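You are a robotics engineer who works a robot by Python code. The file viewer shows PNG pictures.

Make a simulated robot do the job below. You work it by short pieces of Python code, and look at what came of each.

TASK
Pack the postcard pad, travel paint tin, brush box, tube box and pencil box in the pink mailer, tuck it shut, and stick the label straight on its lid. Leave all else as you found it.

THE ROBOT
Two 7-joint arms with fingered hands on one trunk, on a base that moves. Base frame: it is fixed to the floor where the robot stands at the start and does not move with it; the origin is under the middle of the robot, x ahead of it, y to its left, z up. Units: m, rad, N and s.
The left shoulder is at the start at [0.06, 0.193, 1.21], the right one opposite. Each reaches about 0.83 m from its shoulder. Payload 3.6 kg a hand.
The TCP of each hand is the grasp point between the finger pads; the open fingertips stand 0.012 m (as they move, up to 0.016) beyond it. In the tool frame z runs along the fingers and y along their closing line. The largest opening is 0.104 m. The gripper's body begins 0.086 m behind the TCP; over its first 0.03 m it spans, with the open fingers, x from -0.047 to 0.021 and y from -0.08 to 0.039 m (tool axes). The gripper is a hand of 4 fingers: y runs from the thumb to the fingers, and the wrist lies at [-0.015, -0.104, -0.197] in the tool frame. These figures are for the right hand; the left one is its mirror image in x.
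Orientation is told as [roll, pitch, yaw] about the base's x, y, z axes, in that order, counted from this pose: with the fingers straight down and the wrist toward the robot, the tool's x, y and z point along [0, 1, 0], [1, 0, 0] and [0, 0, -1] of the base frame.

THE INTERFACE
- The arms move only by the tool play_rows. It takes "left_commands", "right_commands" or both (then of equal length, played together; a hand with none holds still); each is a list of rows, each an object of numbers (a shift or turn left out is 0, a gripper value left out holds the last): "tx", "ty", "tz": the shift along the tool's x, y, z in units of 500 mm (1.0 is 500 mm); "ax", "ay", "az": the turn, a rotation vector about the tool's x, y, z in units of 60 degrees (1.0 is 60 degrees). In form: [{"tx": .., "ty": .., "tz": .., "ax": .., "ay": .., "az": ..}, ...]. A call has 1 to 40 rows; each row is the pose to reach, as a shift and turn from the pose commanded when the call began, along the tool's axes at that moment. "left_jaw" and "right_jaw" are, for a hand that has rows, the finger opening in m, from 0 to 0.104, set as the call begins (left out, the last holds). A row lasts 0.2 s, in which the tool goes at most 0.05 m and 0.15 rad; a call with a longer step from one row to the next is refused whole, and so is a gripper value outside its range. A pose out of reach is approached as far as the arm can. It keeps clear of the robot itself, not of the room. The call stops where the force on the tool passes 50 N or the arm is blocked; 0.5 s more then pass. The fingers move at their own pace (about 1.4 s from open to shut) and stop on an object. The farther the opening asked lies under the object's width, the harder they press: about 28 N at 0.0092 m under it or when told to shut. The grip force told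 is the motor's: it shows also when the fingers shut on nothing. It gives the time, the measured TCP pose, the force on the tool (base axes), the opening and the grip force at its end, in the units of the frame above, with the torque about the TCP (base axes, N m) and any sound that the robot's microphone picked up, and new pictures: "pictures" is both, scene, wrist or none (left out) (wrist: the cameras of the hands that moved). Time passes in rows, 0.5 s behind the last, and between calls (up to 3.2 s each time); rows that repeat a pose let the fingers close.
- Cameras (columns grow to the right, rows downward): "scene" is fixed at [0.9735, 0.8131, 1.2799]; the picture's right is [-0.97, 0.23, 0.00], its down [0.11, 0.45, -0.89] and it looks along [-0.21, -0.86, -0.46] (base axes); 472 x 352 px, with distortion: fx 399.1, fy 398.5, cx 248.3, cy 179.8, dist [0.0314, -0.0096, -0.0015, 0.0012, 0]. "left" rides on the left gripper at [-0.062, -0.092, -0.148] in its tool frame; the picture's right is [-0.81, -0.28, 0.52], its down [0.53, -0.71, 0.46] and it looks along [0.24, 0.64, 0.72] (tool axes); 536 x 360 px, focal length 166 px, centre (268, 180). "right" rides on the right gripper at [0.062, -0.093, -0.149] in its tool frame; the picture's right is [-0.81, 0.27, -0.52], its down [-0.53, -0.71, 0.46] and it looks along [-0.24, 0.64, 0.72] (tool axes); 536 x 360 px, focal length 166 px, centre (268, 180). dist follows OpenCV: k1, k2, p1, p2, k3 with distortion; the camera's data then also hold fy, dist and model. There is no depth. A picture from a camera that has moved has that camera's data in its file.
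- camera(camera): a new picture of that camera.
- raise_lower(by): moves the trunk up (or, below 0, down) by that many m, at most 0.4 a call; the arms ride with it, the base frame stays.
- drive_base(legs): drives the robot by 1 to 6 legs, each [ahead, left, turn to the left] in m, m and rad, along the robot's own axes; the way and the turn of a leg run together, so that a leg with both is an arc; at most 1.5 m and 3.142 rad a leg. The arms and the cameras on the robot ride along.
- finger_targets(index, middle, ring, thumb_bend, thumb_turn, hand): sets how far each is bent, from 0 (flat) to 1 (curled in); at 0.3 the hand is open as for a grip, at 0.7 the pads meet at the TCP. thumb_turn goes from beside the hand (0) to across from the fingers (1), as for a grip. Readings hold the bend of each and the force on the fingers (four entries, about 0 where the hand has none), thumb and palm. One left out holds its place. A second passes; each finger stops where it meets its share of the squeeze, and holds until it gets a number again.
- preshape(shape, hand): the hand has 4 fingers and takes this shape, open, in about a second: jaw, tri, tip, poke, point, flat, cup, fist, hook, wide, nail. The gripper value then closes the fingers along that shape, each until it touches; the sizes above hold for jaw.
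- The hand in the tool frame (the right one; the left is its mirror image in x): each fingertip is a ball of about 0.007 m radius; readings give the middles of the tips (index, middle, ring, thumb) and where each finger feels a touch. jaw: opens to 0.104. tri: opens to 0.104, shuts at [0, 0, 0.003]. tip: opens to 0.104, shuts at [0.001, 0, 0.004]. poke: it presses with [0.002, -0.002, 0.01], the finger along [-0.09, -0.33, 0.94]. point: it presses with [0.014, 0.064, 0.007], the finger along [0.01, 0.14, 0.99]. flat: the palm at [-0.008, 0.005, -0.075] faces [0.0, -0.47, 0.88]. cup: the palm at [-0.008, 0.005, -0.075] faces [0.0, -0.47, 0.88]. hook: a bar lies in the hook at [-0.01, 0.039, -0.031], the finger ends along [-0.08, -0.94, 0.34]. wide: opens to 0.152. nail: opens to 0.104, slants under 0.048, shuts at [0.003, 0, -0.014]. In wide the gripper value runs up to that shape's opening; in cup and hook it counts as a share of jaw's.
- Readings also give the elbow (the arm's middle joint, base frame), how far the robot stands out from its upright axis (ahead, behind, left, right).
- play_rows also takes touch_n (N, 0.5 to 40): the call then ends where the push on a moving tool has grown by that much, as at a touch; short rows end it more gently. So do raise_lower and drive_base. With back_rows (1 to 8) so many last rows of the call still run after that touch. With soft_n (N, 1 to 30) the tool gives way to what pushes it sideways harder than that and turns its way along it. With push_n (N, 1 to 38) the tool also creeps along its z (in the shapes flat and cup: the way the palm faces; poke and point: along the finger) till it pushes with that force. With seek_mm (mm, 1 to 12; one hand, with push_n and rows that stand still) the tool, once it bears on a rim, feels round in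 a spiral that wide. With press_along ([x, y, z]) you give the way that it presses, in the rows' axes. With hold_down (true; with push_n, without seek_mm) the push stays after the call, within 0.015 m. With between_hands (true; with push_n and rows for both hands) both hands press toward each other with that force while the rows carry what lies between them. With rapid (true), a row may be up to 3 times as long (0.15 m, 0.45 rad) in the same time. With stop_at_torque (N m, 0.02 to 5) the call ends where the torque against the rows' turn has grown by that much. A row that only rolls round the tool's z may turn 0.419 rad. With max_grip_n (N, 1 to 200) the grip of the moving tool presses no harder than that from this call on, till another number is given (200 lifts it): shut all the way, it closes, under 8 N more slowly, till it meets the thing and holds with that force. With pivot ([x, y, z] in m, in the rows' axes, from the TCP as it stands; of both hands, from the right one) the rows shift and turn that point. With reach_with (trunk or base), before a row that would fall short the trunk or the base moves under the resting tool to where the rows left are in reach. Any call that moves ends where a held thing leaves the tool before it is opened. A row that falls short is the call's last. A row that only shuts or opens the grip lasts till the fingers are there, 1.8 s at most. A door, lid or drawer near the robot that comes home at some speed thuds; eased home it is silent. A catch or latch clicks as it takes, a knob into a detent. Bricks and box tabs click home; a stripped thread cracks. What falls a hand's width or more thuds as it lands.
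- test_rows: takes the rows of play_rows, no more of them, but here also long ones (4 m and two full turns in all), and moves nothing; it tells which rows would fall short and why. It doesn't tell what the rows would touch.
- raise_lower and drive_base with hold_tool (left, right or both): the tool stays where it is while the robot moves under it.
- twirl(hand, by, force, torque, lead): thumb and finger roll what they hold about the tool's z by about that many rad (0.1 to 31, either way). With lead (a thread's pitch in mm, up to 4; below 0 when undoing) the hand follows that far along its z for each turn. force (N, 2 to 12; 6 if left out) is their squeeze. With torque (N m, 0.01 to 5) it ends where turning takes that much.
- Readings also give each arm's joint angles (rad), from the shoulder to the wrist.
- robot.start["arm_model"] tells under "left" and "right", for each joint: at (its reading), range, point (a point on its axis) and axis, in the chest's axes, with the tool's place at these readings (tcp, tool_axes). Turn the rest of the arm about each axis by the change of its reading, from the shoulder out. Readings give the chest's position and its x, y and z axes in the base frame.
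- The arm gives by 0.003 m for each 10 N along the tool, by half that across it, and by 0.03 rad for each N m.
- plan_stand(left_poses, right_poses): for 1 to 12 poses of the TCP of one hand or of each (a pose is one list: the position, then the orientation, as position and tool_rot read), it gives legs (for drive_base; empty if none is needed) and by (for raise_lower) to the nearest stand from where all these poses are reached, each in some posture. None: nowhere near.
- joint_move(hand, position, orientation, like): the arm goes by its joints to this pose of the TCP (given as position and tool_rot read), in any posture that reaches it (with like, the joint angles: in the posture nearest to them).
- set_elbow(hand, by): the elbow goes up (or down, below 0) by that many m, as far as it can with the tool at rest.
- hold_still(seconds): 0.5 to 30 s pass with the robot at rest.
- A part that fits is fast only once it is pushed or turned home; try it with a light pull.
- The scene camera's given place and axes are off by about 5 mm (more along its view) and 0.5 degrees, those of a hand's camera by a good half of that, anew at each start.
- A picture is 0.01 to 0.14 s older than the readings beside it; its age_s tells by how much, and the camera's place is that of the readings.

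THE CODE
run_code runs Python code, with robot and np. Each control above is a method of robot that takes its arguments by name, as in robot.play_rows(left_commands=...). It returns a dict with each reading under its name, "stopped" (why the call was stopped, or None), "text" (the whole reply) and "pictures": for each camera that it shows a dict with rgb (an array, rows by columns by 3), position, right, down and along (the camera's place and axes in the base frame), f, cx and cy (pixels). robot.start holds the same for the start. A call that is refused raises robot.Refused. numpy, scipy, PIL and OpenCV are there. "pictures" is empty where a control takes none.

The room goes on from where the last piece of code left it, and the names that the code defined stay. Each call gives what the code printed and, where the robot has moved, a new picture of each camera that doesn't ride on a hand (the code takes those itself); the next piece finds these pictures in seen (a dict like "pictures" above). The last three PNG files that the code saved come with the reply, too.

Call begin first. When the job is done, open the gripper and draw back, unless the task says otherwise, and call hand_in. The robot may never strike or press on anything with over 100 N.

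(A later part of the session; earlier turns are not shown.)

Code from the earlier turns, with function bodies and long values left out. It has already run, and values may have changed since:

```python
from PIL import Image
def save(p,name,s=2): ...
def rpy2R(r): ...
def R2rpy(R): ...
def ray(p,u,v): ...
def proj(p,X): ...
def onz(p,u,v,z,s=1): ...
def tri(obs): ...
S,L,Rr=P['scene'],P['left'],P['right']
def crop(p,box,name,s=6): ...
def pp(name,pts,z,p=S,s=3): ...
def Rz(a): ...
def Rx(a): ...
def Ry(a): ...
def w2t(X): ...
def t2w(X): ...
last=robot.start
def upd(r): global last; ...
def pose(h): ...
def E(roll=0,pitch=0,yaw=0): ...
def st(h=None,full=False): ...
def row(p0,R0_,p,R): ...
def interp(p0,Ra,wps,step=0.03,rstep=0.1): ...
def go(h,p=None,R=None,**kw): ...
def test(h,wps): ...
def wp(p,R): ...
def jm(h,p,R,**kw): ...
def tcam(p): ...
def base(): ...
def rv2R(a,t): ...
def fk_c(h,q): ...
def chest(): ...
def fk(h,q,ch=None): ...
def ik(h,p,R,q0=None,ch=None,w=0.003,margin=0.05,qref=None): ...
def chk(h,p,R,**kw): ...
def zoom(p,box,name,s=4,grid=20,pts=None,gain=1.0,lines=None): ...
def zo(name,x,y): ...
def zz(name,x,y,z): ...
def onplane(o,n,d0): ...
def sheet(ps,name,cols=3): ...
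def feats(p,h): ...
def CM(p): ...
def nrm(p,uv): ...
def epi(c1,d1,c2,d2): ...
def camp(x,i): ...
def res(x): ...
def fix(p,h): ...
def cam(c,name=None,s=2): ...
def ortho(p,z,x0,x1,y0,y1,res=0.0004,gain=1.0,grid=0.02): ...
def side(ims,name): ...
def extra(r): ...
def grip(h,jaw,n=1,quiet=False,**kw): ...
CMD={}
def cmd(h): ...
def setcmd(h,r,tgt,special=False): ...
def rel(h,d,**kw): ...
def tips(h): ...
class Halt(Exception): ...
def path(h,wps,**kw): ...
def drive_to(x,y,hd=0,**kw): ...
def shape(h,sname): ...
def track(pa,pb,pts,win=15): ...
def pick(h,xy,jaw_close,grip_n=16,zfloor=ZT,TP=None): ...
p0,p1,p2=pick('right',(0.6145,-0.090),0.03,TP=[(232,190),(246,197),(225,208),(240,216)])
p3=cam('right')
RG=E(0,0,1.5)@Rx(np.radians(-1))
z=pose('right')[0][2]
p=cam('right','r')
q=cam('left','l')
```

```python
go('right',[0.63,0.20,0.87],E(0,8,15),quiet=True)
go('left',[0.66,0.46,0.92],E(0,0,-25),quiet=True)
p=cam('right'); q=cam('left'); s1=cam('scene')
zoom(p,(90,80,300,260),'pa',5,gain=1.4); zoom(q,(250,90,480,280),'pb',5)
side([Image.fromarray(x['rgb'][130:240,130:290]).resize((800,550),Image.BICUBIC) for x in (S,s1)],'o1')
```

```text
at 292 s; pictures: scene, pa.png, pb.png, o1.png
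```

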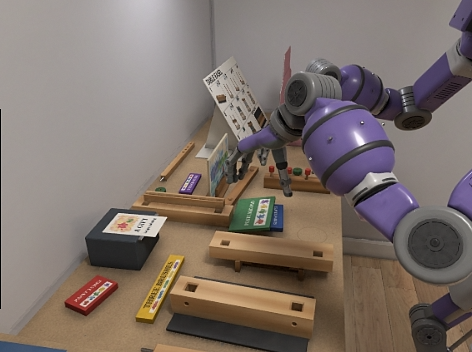

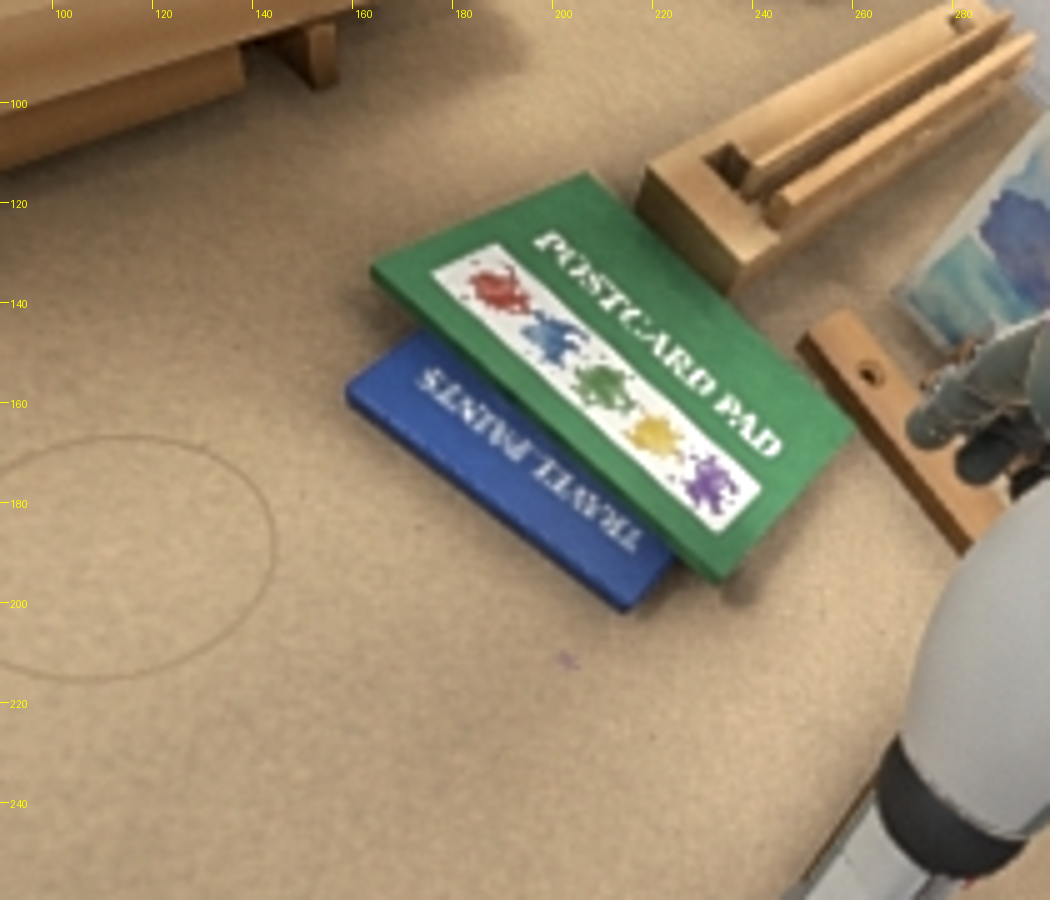

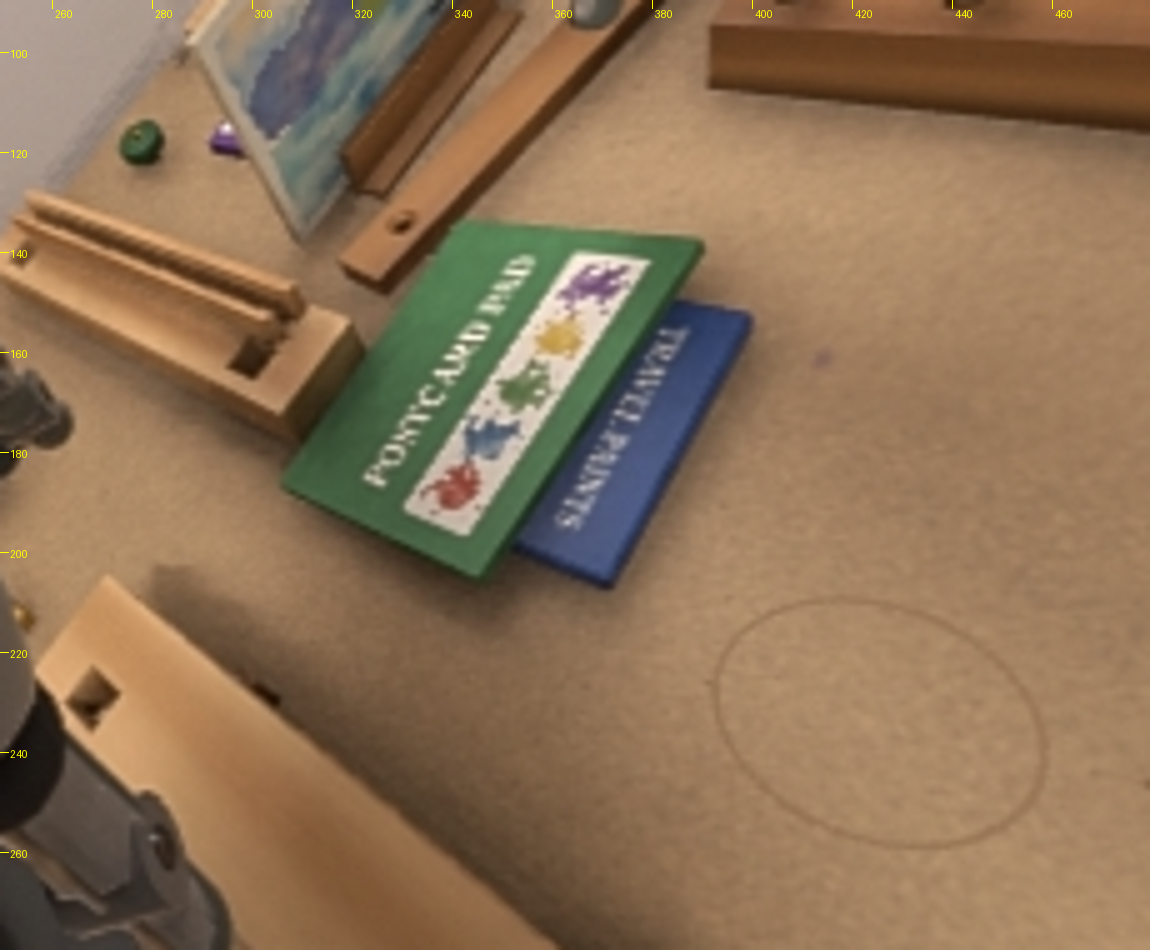

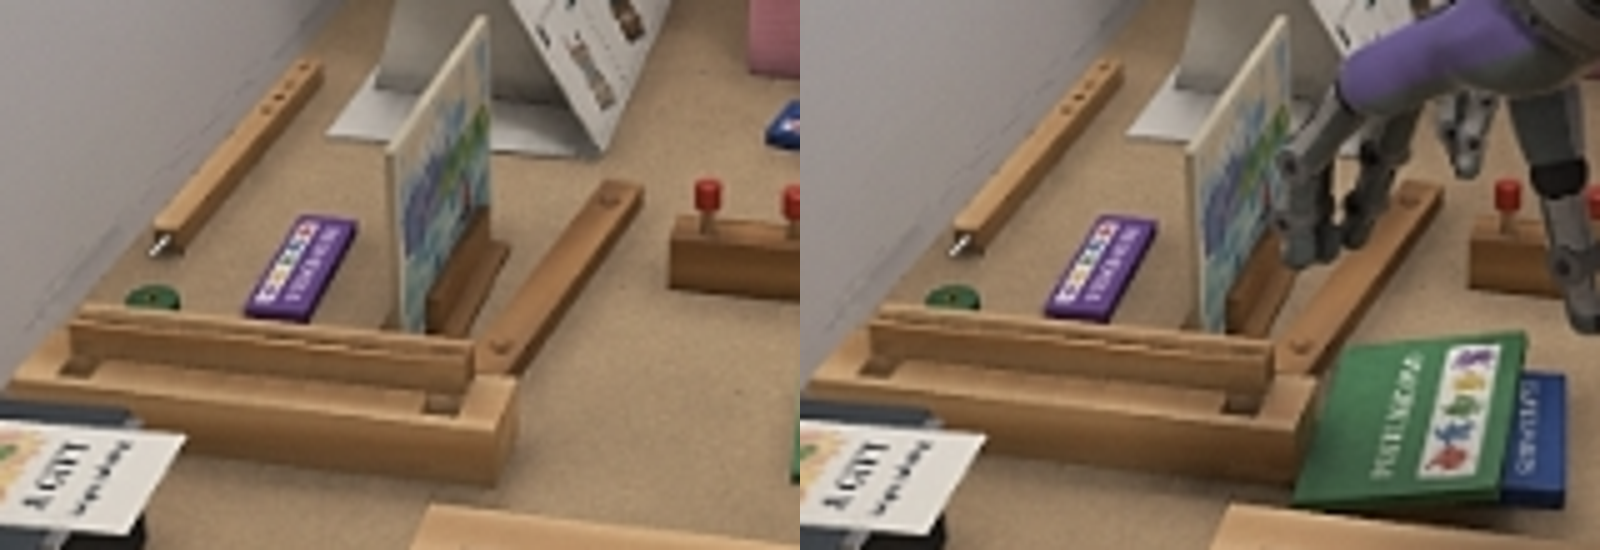

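```python
for n,a,b in [('pad FL',(586,171),(282,482)),('pad FR',(857,430),(458,219)),('pad NR',(717,570),(700,238)),('pad NL',(370,265),(478,571)),('tin NL',(346,390),(607,582)),('tin NR',(624,607),(751,313)),('wood L',(648,168),(277,415)),('wood R',(743,267),(348,316)),('bar N',(803,333),(381,283)),('bar F',(845,309),(340,260))]:
    print(n,tri([zo('pa',*a),zo('pb',*b)]))
```

```text
pad FL (array([0.7476, 0.3817, 0.7517]), array([0.0001, 0.0001]))
pad FR (array([0.7586, 0.2355, 0.7482]), array([0.0012, 0.0012]))
pad NR (array([0.6587, 0.2354, 0.7729]), array([0.0005, 0.0005]))
pad NL (array([0.6524, 0.3771, 0.7692]), array([0.0013, 0.0013]))
tin NL (array([0.624 , 0.355 , 0.7517]), array([0.0004, 0.0004]))
tin NR (array([0.6352, 0.2478, 0.7555]), array([0.0013, 0.0013]))
wood L (array([0.7559, 0.3618, 0.7718]), array([0.001, 0.001]))
wood R (array([0.7546, 0.3103, 0.7748]), array([0.0019, 0.0019]))
bar N (array([0.7679, 0.2799, 0.7541]), array([0.0003, 0.0003]))
bar F (array([0.7931, 0.2762, 0.7555]), array([0.0007, 0.0007]))
at 292 s; pictures: none, as the robot has not moved
```

```python
go('left',[0.64,0.57,0.93],E(-12,-5,-20),quiet=True)
shape('right','point')
ti=np.array(last['right_fingertips'][0]); R=E(0,10,3); off=R@ti
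go('right',np.array([0.767,0.295,0.86])-off,R,quiet=True)
go('right',np.array([0.767,0.295,0.785])-off,R,step=0.01); print(tips('right'))
q=cam('left'); zoom(q,(250,40,480,230),'l',5,pts=tips('right')[:1]); p=cam('right'); zoom(p,(180,100,360,260),'r',5,gain=1.4,pts=[[0.767,0.295,0.74],tips('right')[0]])
```

```text
point 0.0 [[0.0138, 0.0615, -0.0002], [-0.0093, -0.0065, -0.0576], [-0.0252, -0.01, -0.0633], [0.0181, 0.0307, -0.0264]] [0.29, 1.0, 1.0, 0.99, 0.87]
right p [0.708  0.2762 0.7931] rpy [ 0.2 10.7  3. ] F [-0.4  0.2  0.4] M [-0.03  0.01  0.01] open 0.0 gf 0.1 ff [0.2, 0.0, 0.0, 0.0, 0.1, 0.0]
[[0.7677 0.2931 0.782 ]
 [0.7128 0.2669 0.8509]
 [0.7112 0.2509 0.8571]
 [0.7421 0.296  0.8134]]
at 299 s; pictures: scene, l.png, r.png
```

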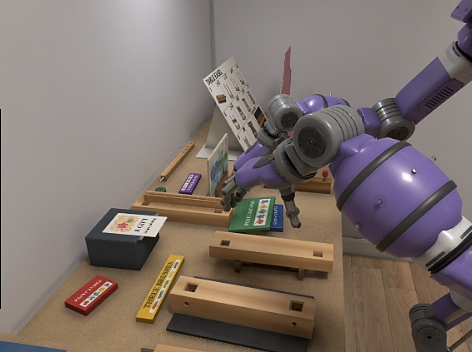

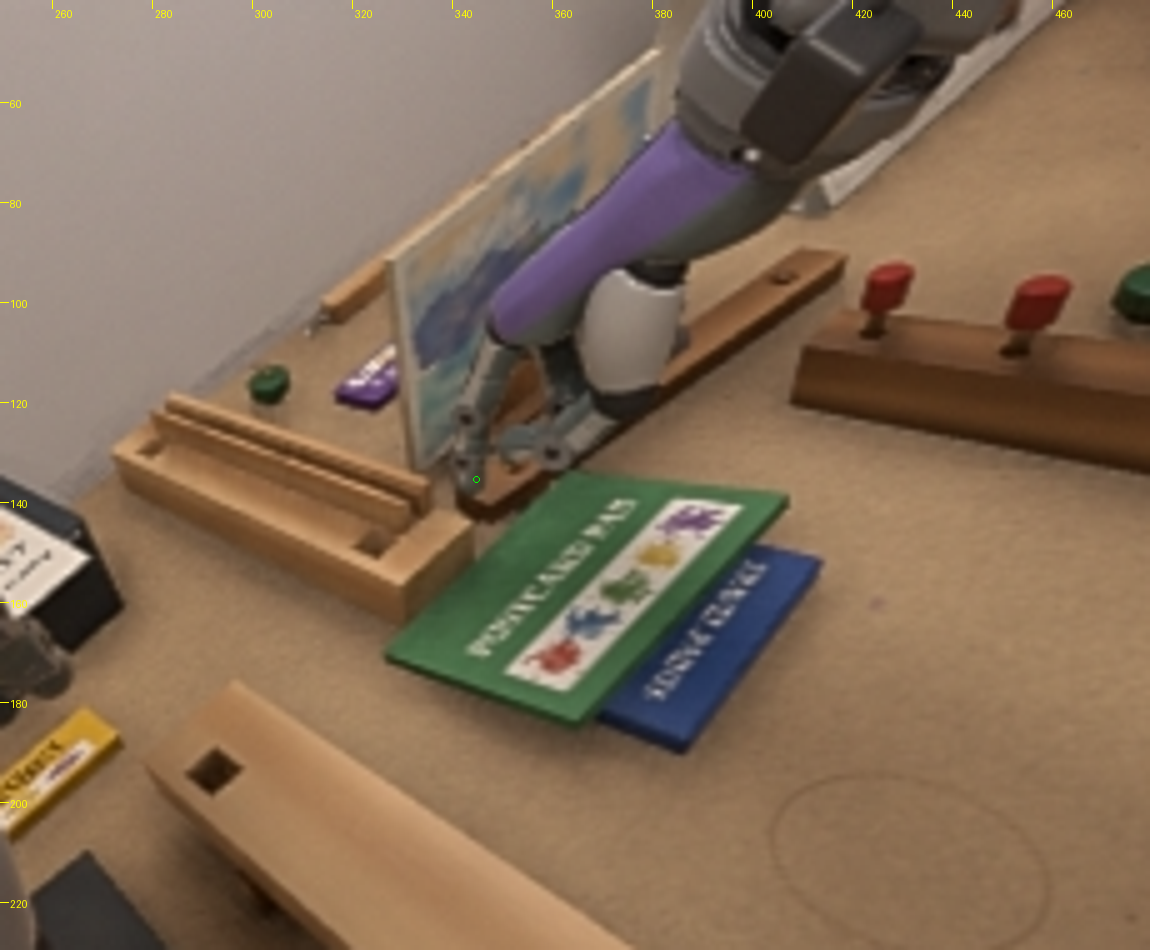

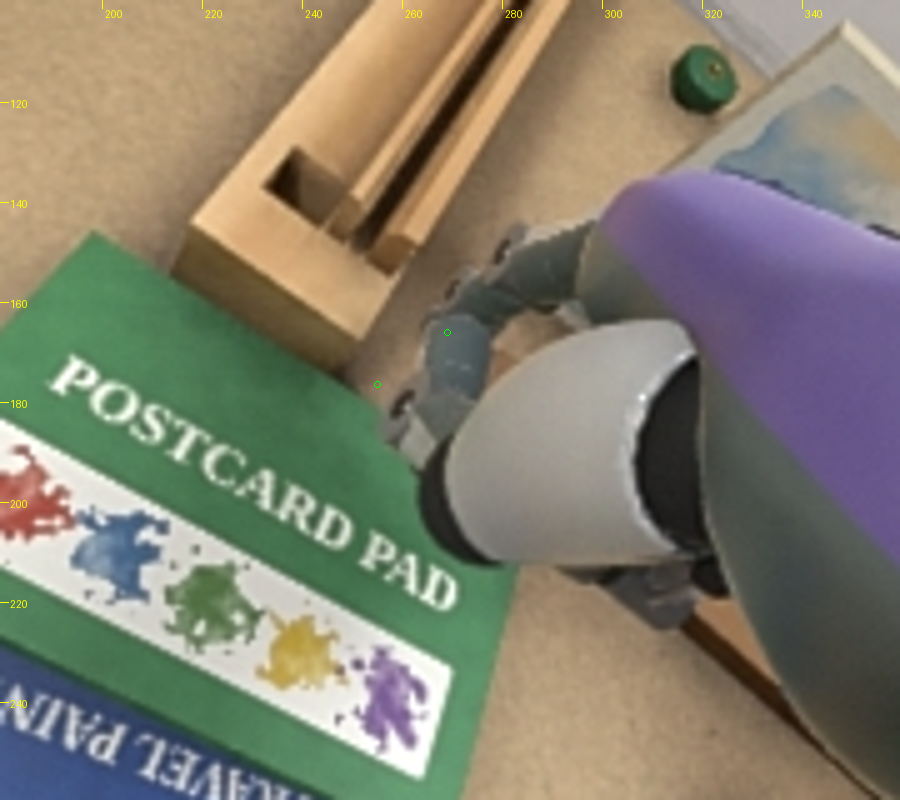

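```python
go('right',np.array([0.767,0.296,0.742])-off,R,step=0.002,touch_n=2); print(tips('right')[0])
if tips('right')[0][2]<0.753:
    rel('right',[-0.022,0.002,0.0005],step=0.003,touch_n=6,quiet=True)
    rel('right',[-0.02,0.003,0.001],step=0.003,touch_n=6); print(tips('right')[0])
q=cam('left'); zoom(q,(250,40,480,230),'l',5,pts=tips('right')[:1]); p=cam('right','r')
```

```text
>> stopped in row 21 (right hand): the force on the tool changed by as much as was asked; the commanded pose now lies on the row's line, as far along as the tool got
right p [0.7066 0.2788 0.7566] rpy [-0.1 10.3  2.8] F [-0.8  0.2  0.7] M [ 0.03 -0.01  0.  ] open 0.0958 gf 0.0 ff [0.1, 0.1, 0.0, 0.0, 0.1, 0.0]
STOPPED stopped in row 21 (right hand): the force on the tool changed by as much as was asked; the commanded pose now lies on the row's line, as far along as the tool got
[0.7688 0.2953 0.7458]
right p [0.6652 0.2838 0.7597] rpy [-0.1 10.3  2.8] F [-0.3 -0.6  0. ] M [-0.03 -0.01  0.02] open 0.096 gf 0.0 ff [0.2, 0.0, 0.1, 0.1, 0.0, 0.1]
[0.7256 0.3012 0.7481]
at 308 s; pictures: scene, l.png, r.png
```

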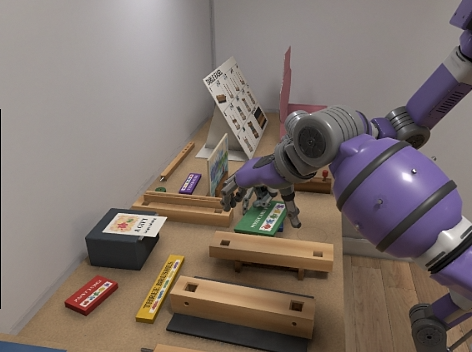

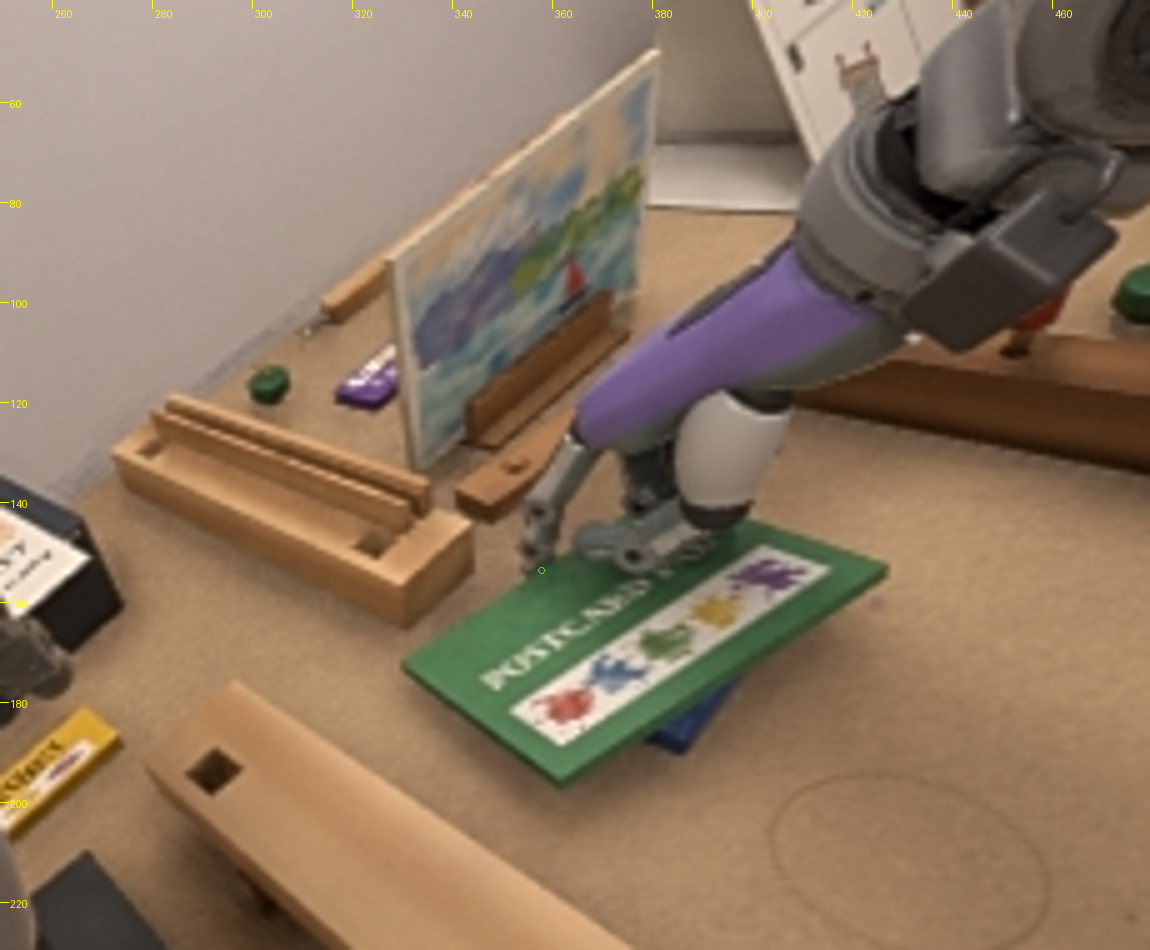

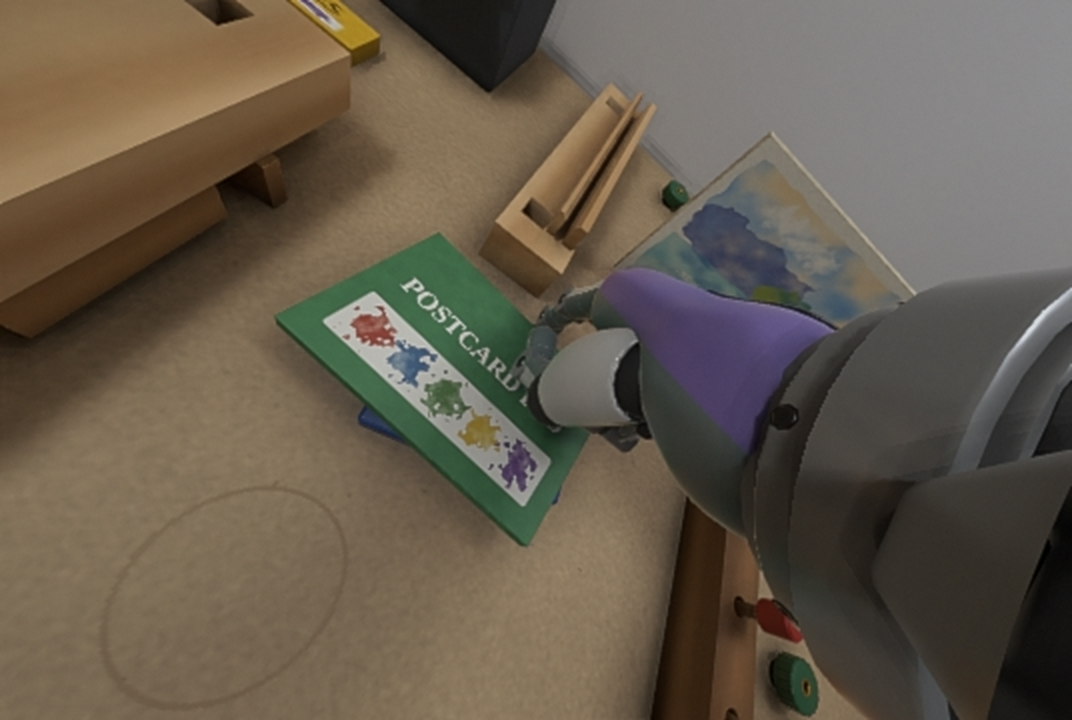

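```python
rel('right',[0.012,0,0.0],step=0.004,quiet=True)
p=cam('right'); q=cam('left'); 
side([ortho(q,0.760,0.58,0.76,0.19,0.43),ortho(p,0.760,0.58,0.76,0.19,0.43,gain=1.4)],'o1')
zoom(q,(280,90,480,230),'l',5,pts=tips('right')[:1])
```

```text
at 309 s; pictures: scene, o1.png, l.png
```

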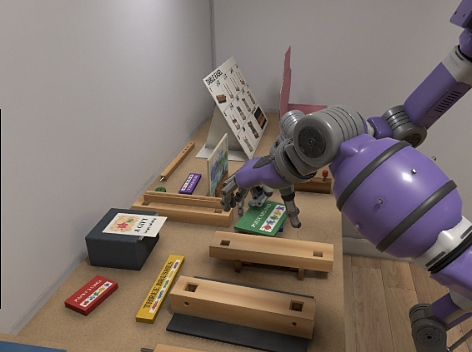

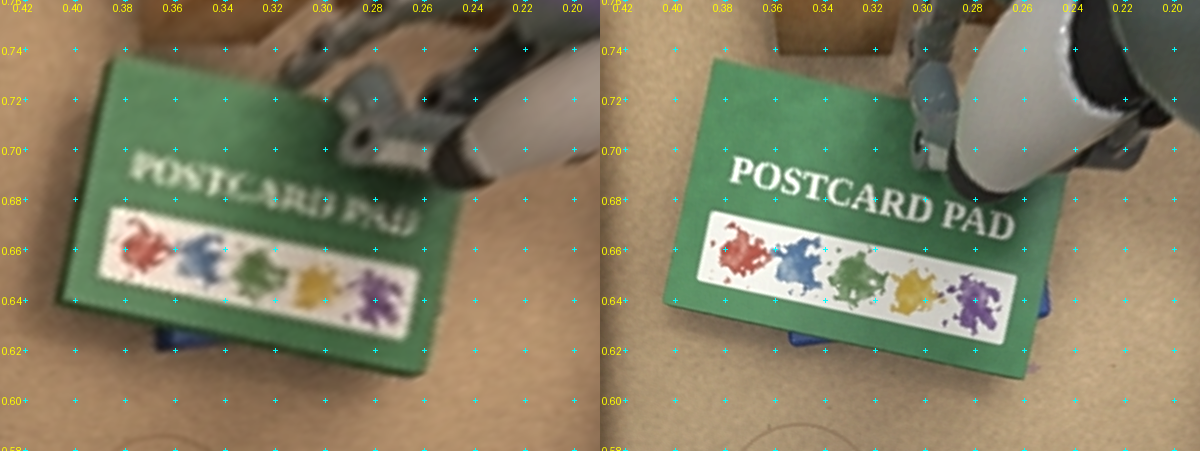

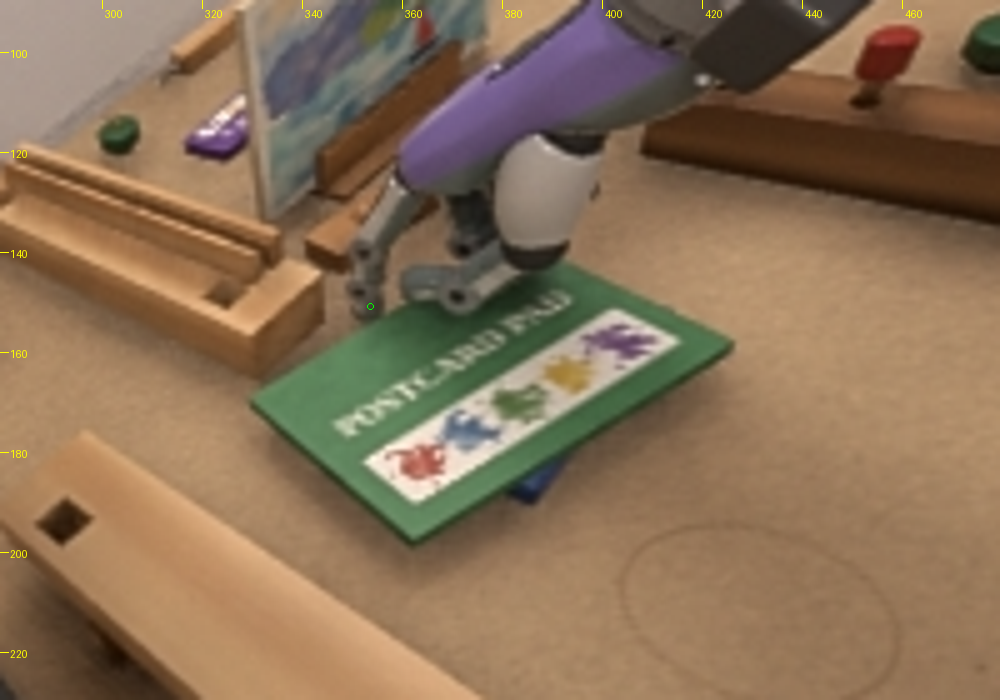

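```python
rel('right',[0,0,0.07],step=0.012,quiet=True)
go('right',[0.668,0.322,0.84],E(0,0,-11.8),quiet=True)
shape('right','wide')
RG=E(0,0,-11.8)@Rx(np.radians(-3))
go('right',[0.671,0.3225,0.80],RG,jaw=0.119,step=0.012,hold=4,quiet=True)
go('right',[0.671,0.3225,0.772],RG,step=0.005,touch_n=2); print(tips('right'))
p=cam('right'); q=cam('left'); 
side([ortho(q,0.760,0.58,0.76,0.19,0.43),ortho(p,0.760,0.58,0.76,0.19,0.43,gain=1.4)],'o1')
zoom(q,(280,90,480,230),'l',5,pts=tips('right'))
```

```text
wide 0.1514 [[0.0063, 0.083, -0.0145], [-0.0112, 0.0829, -0.0142], [-0.028, 0.0832, -0.0176], [-0.0001, -0.0827, -0.0157]] [0.14, 0.16, 0.13, 0.0, 1.0]
right p [0.6714 0.324  0.7715] rpy [ -0.2  -3.2 -11.9] F [-0.7 -1.1 -0.2] M [-0.04 -0.03 -0.01] open 0.118 gf 0.2 ff [0.0, 0.1, 0.0, 0.0, 0.0, 0.0]
[[0.7374 0.3162 0.7763]
 [0.7342 0.2996 0.7756]
 [0.7308 0.2833 0.7796]
 [0.6054 0.3385 0.7711]]
at 317 s; pictures: scene, o1.png, l.png
```

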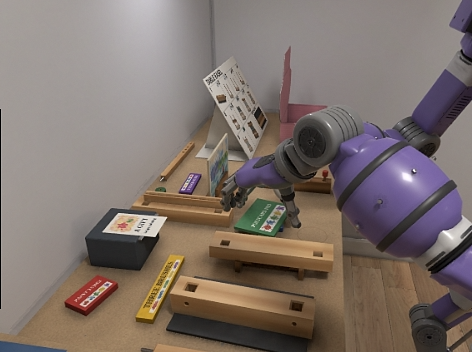

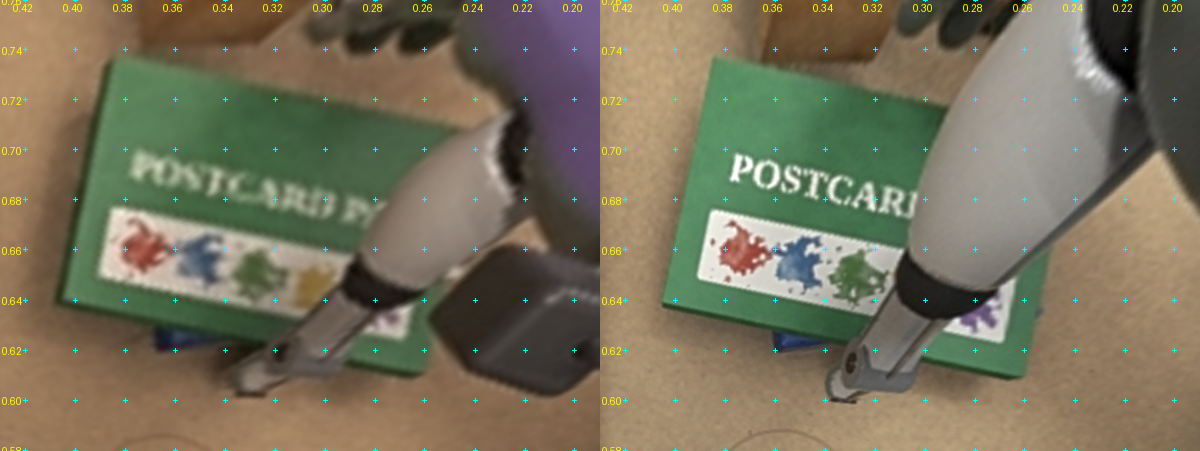

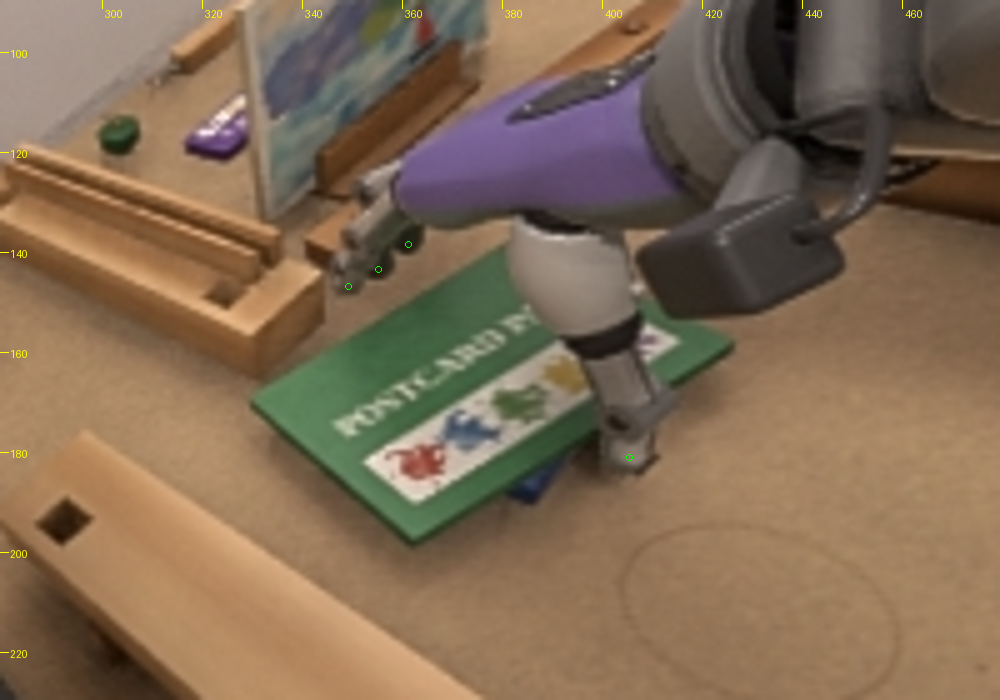

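```python
go('right',[0.671,0.3225,0.753],RG,step=0.003,touch_n=2.5)
grip('right',0.085,n=8,max_grip_n=12); print(tips('right'))
p0=cam('right')
rel('right',[0,0,0.015],step=0.003)
p1=cam('right'); zoom(p1,(150,130,330,300),'r',5,gain=1.4)
TP=[(213,204),(233,216),(252,227),(225,178),(240,188),(255,198)]
print(track(p0,p1,TP,11).astype(float).round(2).tolist())
upd(robot.hold_still(seconds=6)); p2=cam('right'); print(track(p0,p2,TP,11).astype(float).round(2).tolist()); st('right'); print(last['right_fingertips'])
```

```text
right p [0.6714 0.323  0.7532] rpy [ -0.2  -3.1 -11.8] F [-0.   0.5  0.5] M [-0.02  0.02  0.03] open 0.118 gf 0.0 ff [0.1, 0.0, 0.0, 0.1, 0.0, 0.0]
right p [0.6714 0.3229 0.7535] rpy [ -0.2  -3.1 -11.8] F [0.1 0.4 1. ] M [ 0.    0.   -0.02] open 0.0912 gf 12.2 ff [9.9, 0.6, 2.2, 0.1, 13.0, 0.0]
   tips [[0.0051, 0.0534, 0.0019], [-0.0109, 0.0544, 0.0043], [-0.0285, 0.0538, 0.0003], [0.0, -0.058, 0.0025]]
[[0.7248 0.317  0.7545]
 [0.7226 0.3011 0.7522]
 [0.7182 0.284  0.7562]
 [0.6149 0.3347 0.7479]]
right p [0.6709 0.3226 0.7676] rpy [ -0.2  -3.2 -11.9] F [-0.4 -1.1 -1.3] M [-0.    0.03  0.03] open 0.0911 gf 12.4 ff [9.7, 0.4, 2.0, 0.0, 11.8, 0.0]
[[-0.35, -0.12], [-0.41, -0.14], [-0.43, -0.02], [-0.09, -0.1], [-0.14, -0.05], [-0.09, 0.06]]
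[[0.22, 0.08], [-0.11, 0.36], [-0.24, 0.23], [0.49, -0.16], [0.37, -0.05], [0.2, 0.18]]
right p [0.6709 0.3228 0.7675] rpy [ -0.2  -3.2 -11.8] F [-0.1  0.5 -1. ] M [ 0.03 -0.02  0.01] open 0.0928 gf 12.0 ff [9.0, 0.7, 1.6, 0.1, 11.3, 0.0]
[[0.0061, 0.0524, 0.0029], [-0.0113, 0.0542, 0.0053], [-0.0263, 0.0531, 0.0015], [0.0004, -0.0584, 0.002]]
at 329 s; pictures: scene, r.png
```

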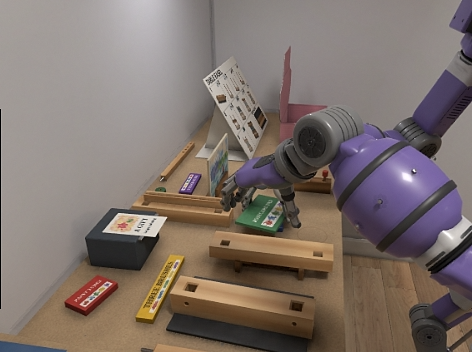

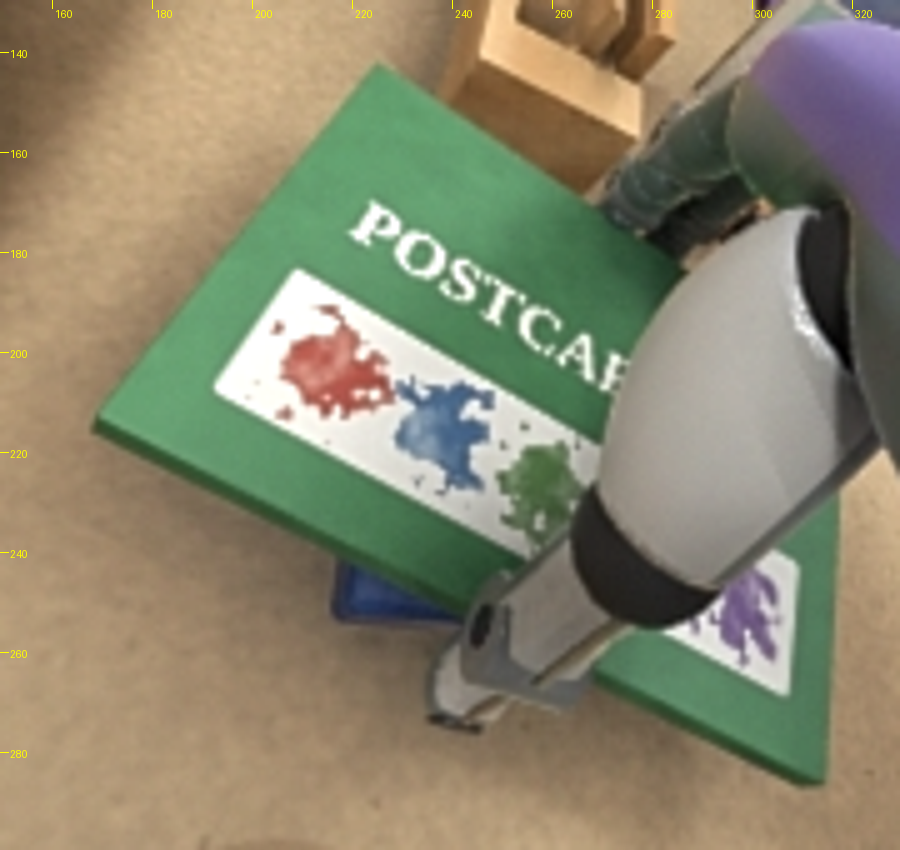

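```python
RP=E(0,0,0)@Rx(np.radians(-3))
path('right',[([0.668,0.322,0.79],None),([0.635,0.315,0.835],RP)],step=0.012,rstep=0.04,quiet=True)
p3=cam('right'); print(track(p0,p3,TP,11).astype(float).round(2).tolist())
drive_to(0.11,0.03,0)
p3=cam('right'); print(track(p0,p3,TP,11).astype(float).round(2).tolist())
path('right',[([0.60,-0.09,0.85],RP),([0.605,-0.325,0.85],RP),([0.620,-0.325,0.845],RP)],step=0.018,rstep=0.04); print(last['stands out'],tips('right'))
p3=cam('right','r'); print(track(p0,p3,TP,11).astype(float).round(2).tolist()); q=cam('left')
side([ortho(p3,0.823,0.50,0.74,-0.48,-0.16,gain=1.4)],'o1')
zoom(q,(300,20,536,200),'l',4)
```

```text
[[-0.12, -0.23], [-0.24, -0.09], [-0.07, 0.1], [0.45, -0.32], [0.32, -0.28], [0.12, 0.08]]
left p [0.6001 0.2019 0.9279] rpy [-12.1  -5.  -20.6] F [-0.6  0.1  0.5] M [-0.02  0.04 -0.01] open 0.1025 gf 0.1 ff [0.0, 0.0, 0.0, 0.0, 0.0, 0.0]
   q [0.744, 0.726, -0.281, 2.084, 0.892, -1.288, 0.312] elbow [0.274 0.427 0.992] tips [[-0.0065, 0.0569, 0.0032], [0.011, 0.0582, 0.0045], [0.0266, 0.059, 0.0004], [0.0004, -0.0598, 0.0021]] bend [0.31, 0.3, 0.3, 0.3, 0.97]
right p [ 0.5961 -0.0534  0.8351] rpy [-0.  -3.  -0.3] F [ 0.1 -0.2 -0.7] M [-0.01  0.02  0.03] open 0.0923 gf 11.9 ff [9.1, 0.5, 1.4, 0.1, 11.0, 0.0]
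   q [0.705, 0.363, -0.623, 2.025, 0.024, -1.484, 0.709] elbow [ 0.281 -0.253  0.931] tips [[0.0059, 0.0533, 0.0029], [-0.0113, 0.0542, 0.0053], [-0.0275, 0.0544, 0.0007], [0.0002, -0.0573, 0.0024]] bend [0.35, 0.33, 0.34, 0.35, 0.97]
base [0.1125 0.0382] 0.034702147913848215 trunk [-0.44, 0.096] chest [0.1565 0.0352 1.2183] out [0.563, 0.26, 0.471, 0.359]
[[0.72, 0.15], [1.75, -0.78], [0.38, 0.62], [0.25, -0.05], [0.35, 0.41], [0.15, 0.56]]
right p [ 0.6196 -0.3249  0.8423] rpy [ 0.1 -2.8 -0.3] F [ 0.9 -1.  -1.6] M [-0.02  0.02  0.  ] open 0.0923 gf 11.9 ff [8.6, 0.5, 1.1, 0.1, 10.1, 0.0]
[0.577, 0.26, 0.471, 0.509] [[ 0.673  -0.3192  0.842 ]
 [ 0.674  -0.3364  0.8396]
 [ 0.6739 -0.3526  0.8442]
 [ 0.5613 -0.3245  0.8376]]
[[-0.2, -0.11], [-0.2, 0.19], [-0.15, 0.47], [0.54, -0.5], [0.28, -0.29], [0.03, 0.13]]
at 339 s; pictures: scene, r.png, o1.png, l.png
```

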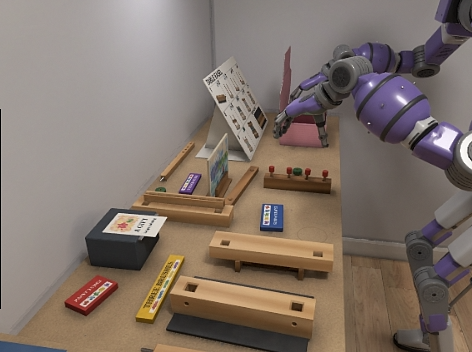

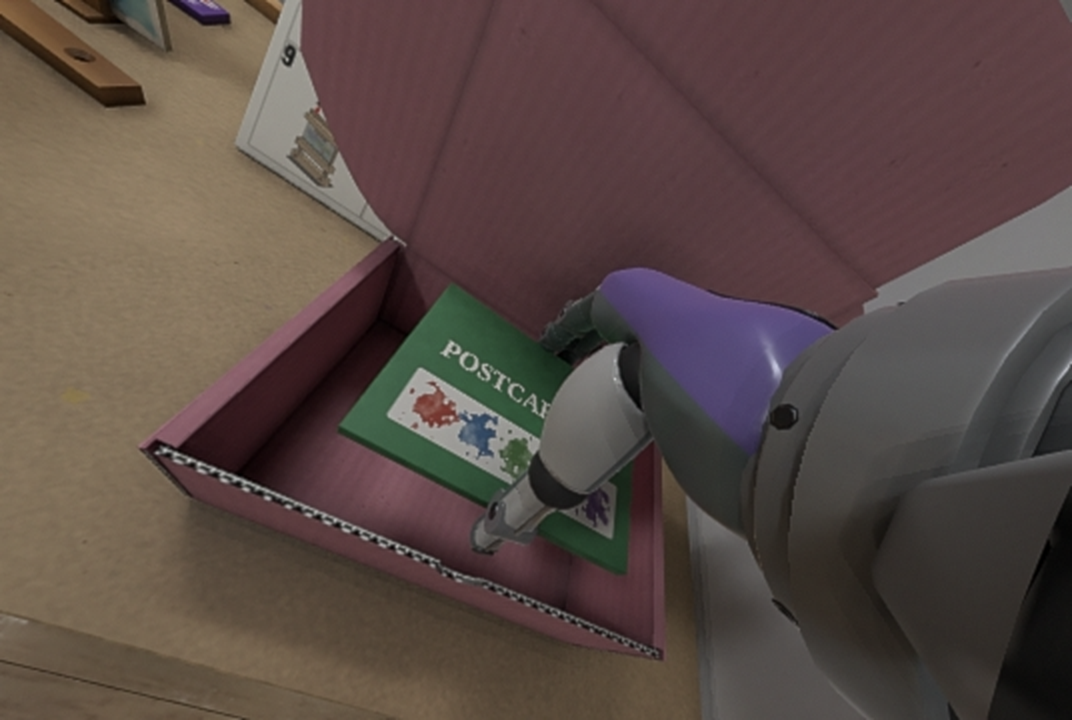

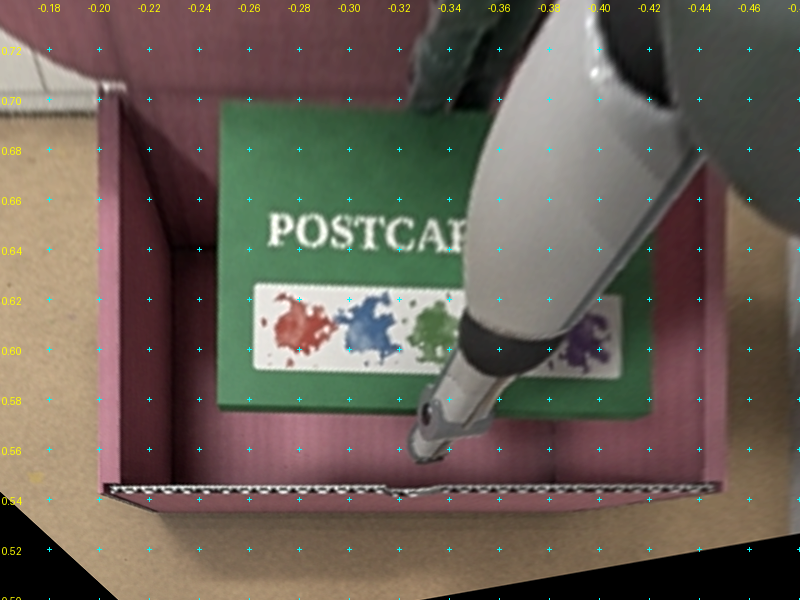

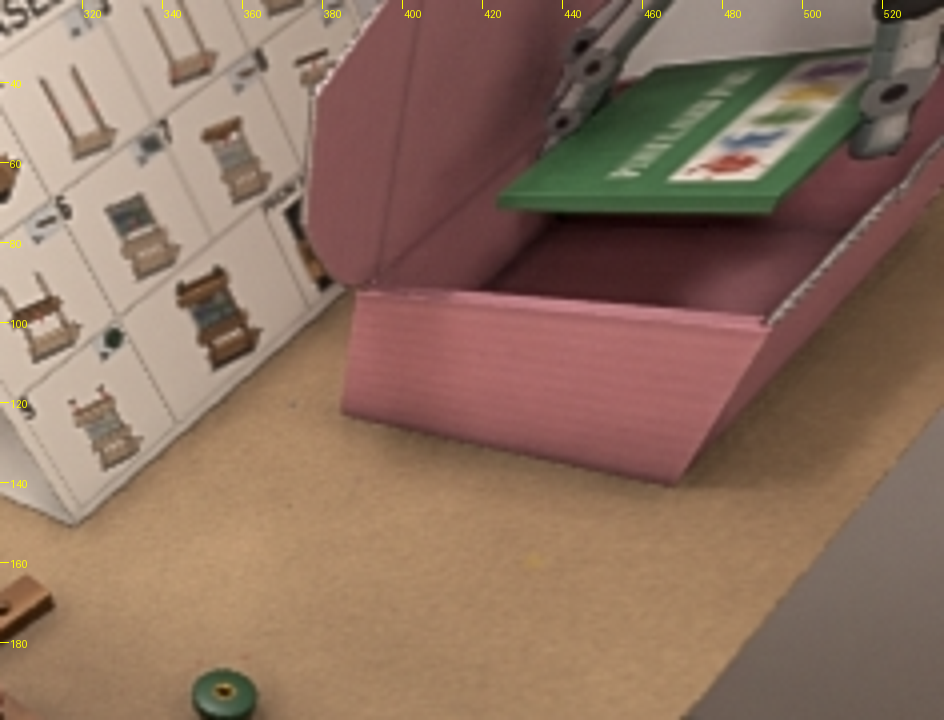

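```python
go('right',[0.624,-0.325,0.835],E(0,-1,0),step=0.004,quiet=True)
r=go('right',[0.624,-0.325,0.768],step=0.01,touch_n=3)
if not r['stopped']:
    go('right',[0.624,-0.325,0.748],step=0.002,touch_n=2.5); print(tips('right'))
    grip('right',0.106,n=4)
    p=cam('right','r')
    go('right',[0.624,-0.325,0.86],step=0.008,touch_n=3)
p=cam('right'); side([ortho(p,0.75,0.50,0.74,-0.48,-0.16,gain=1.4)],'o1')
```

```text
right p [ 0.6225 -0.3239  0.7664] rpy [-0.3 -1.3  0.1] F [ 0.1 -0.3 -0.4] M [-0.01  0.02 -0.04] open 0.0922 gf 12.1 ff [8.7, 0.5, 0.9, 0.0, 10.0, 0.0]
  >> stopped in row 10 (right hand): the force on the tool changed by as much as was asked; the commanded pose now lies on the row's line, as far along as the tool got
right p [ 0.6237 -0.3247  0.7548] rpy [-0.3 -1.4  0.1] F [-0.9  0.1 -0.7] M [-0.   -0.04  0.02] open 0.0919 gf 12.3 ff [8.5, 1.8, 1.0, 0.0, 10.0, 0.0]
STOPPED stopped in row 10 (right hand): the force on the tool changed by as much as was asked; the commanded pose now lies on the row's line, as far along as the tool got
[[ 0.677  -0.3187  0.7532]
 [ 0.678  -0.3359  0.7509]
 [ 0.6781 -0.3521  0.7555]
 [ 0.5653 -0.3247  0.7515]]
right p [ 0.6232 -0.3248  0.7545] rpy [-0.3 -1.2  0. ] F [-0.3  0.3  0.5] M [ 0.03 -0.02  0.  ] open 0.1083 gf 0.1 ff [0.0, 0.1, 0.0, 0.0, 0.0, 0.1]
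   tips [[0.006, 0.0602, 0.002], [-0.0106, 0.0609, 0.0036], [-0.0285, 0.0612, 0.0004], [-0.0008, -0.061, 0.0008]]
right p [ 0.6254 -0.3247  0.8593] rpy [-0.3 -1.2  0. ] F [0.  0.2 0.1] M [-0.   -0.01 -0.02] open 0.1083 gf 0.2 ff [0.1, 0.0, 0.1, 0.0, 0.0, 0.1]
at 352 s; pictures: scene, r.png, o1.png
```

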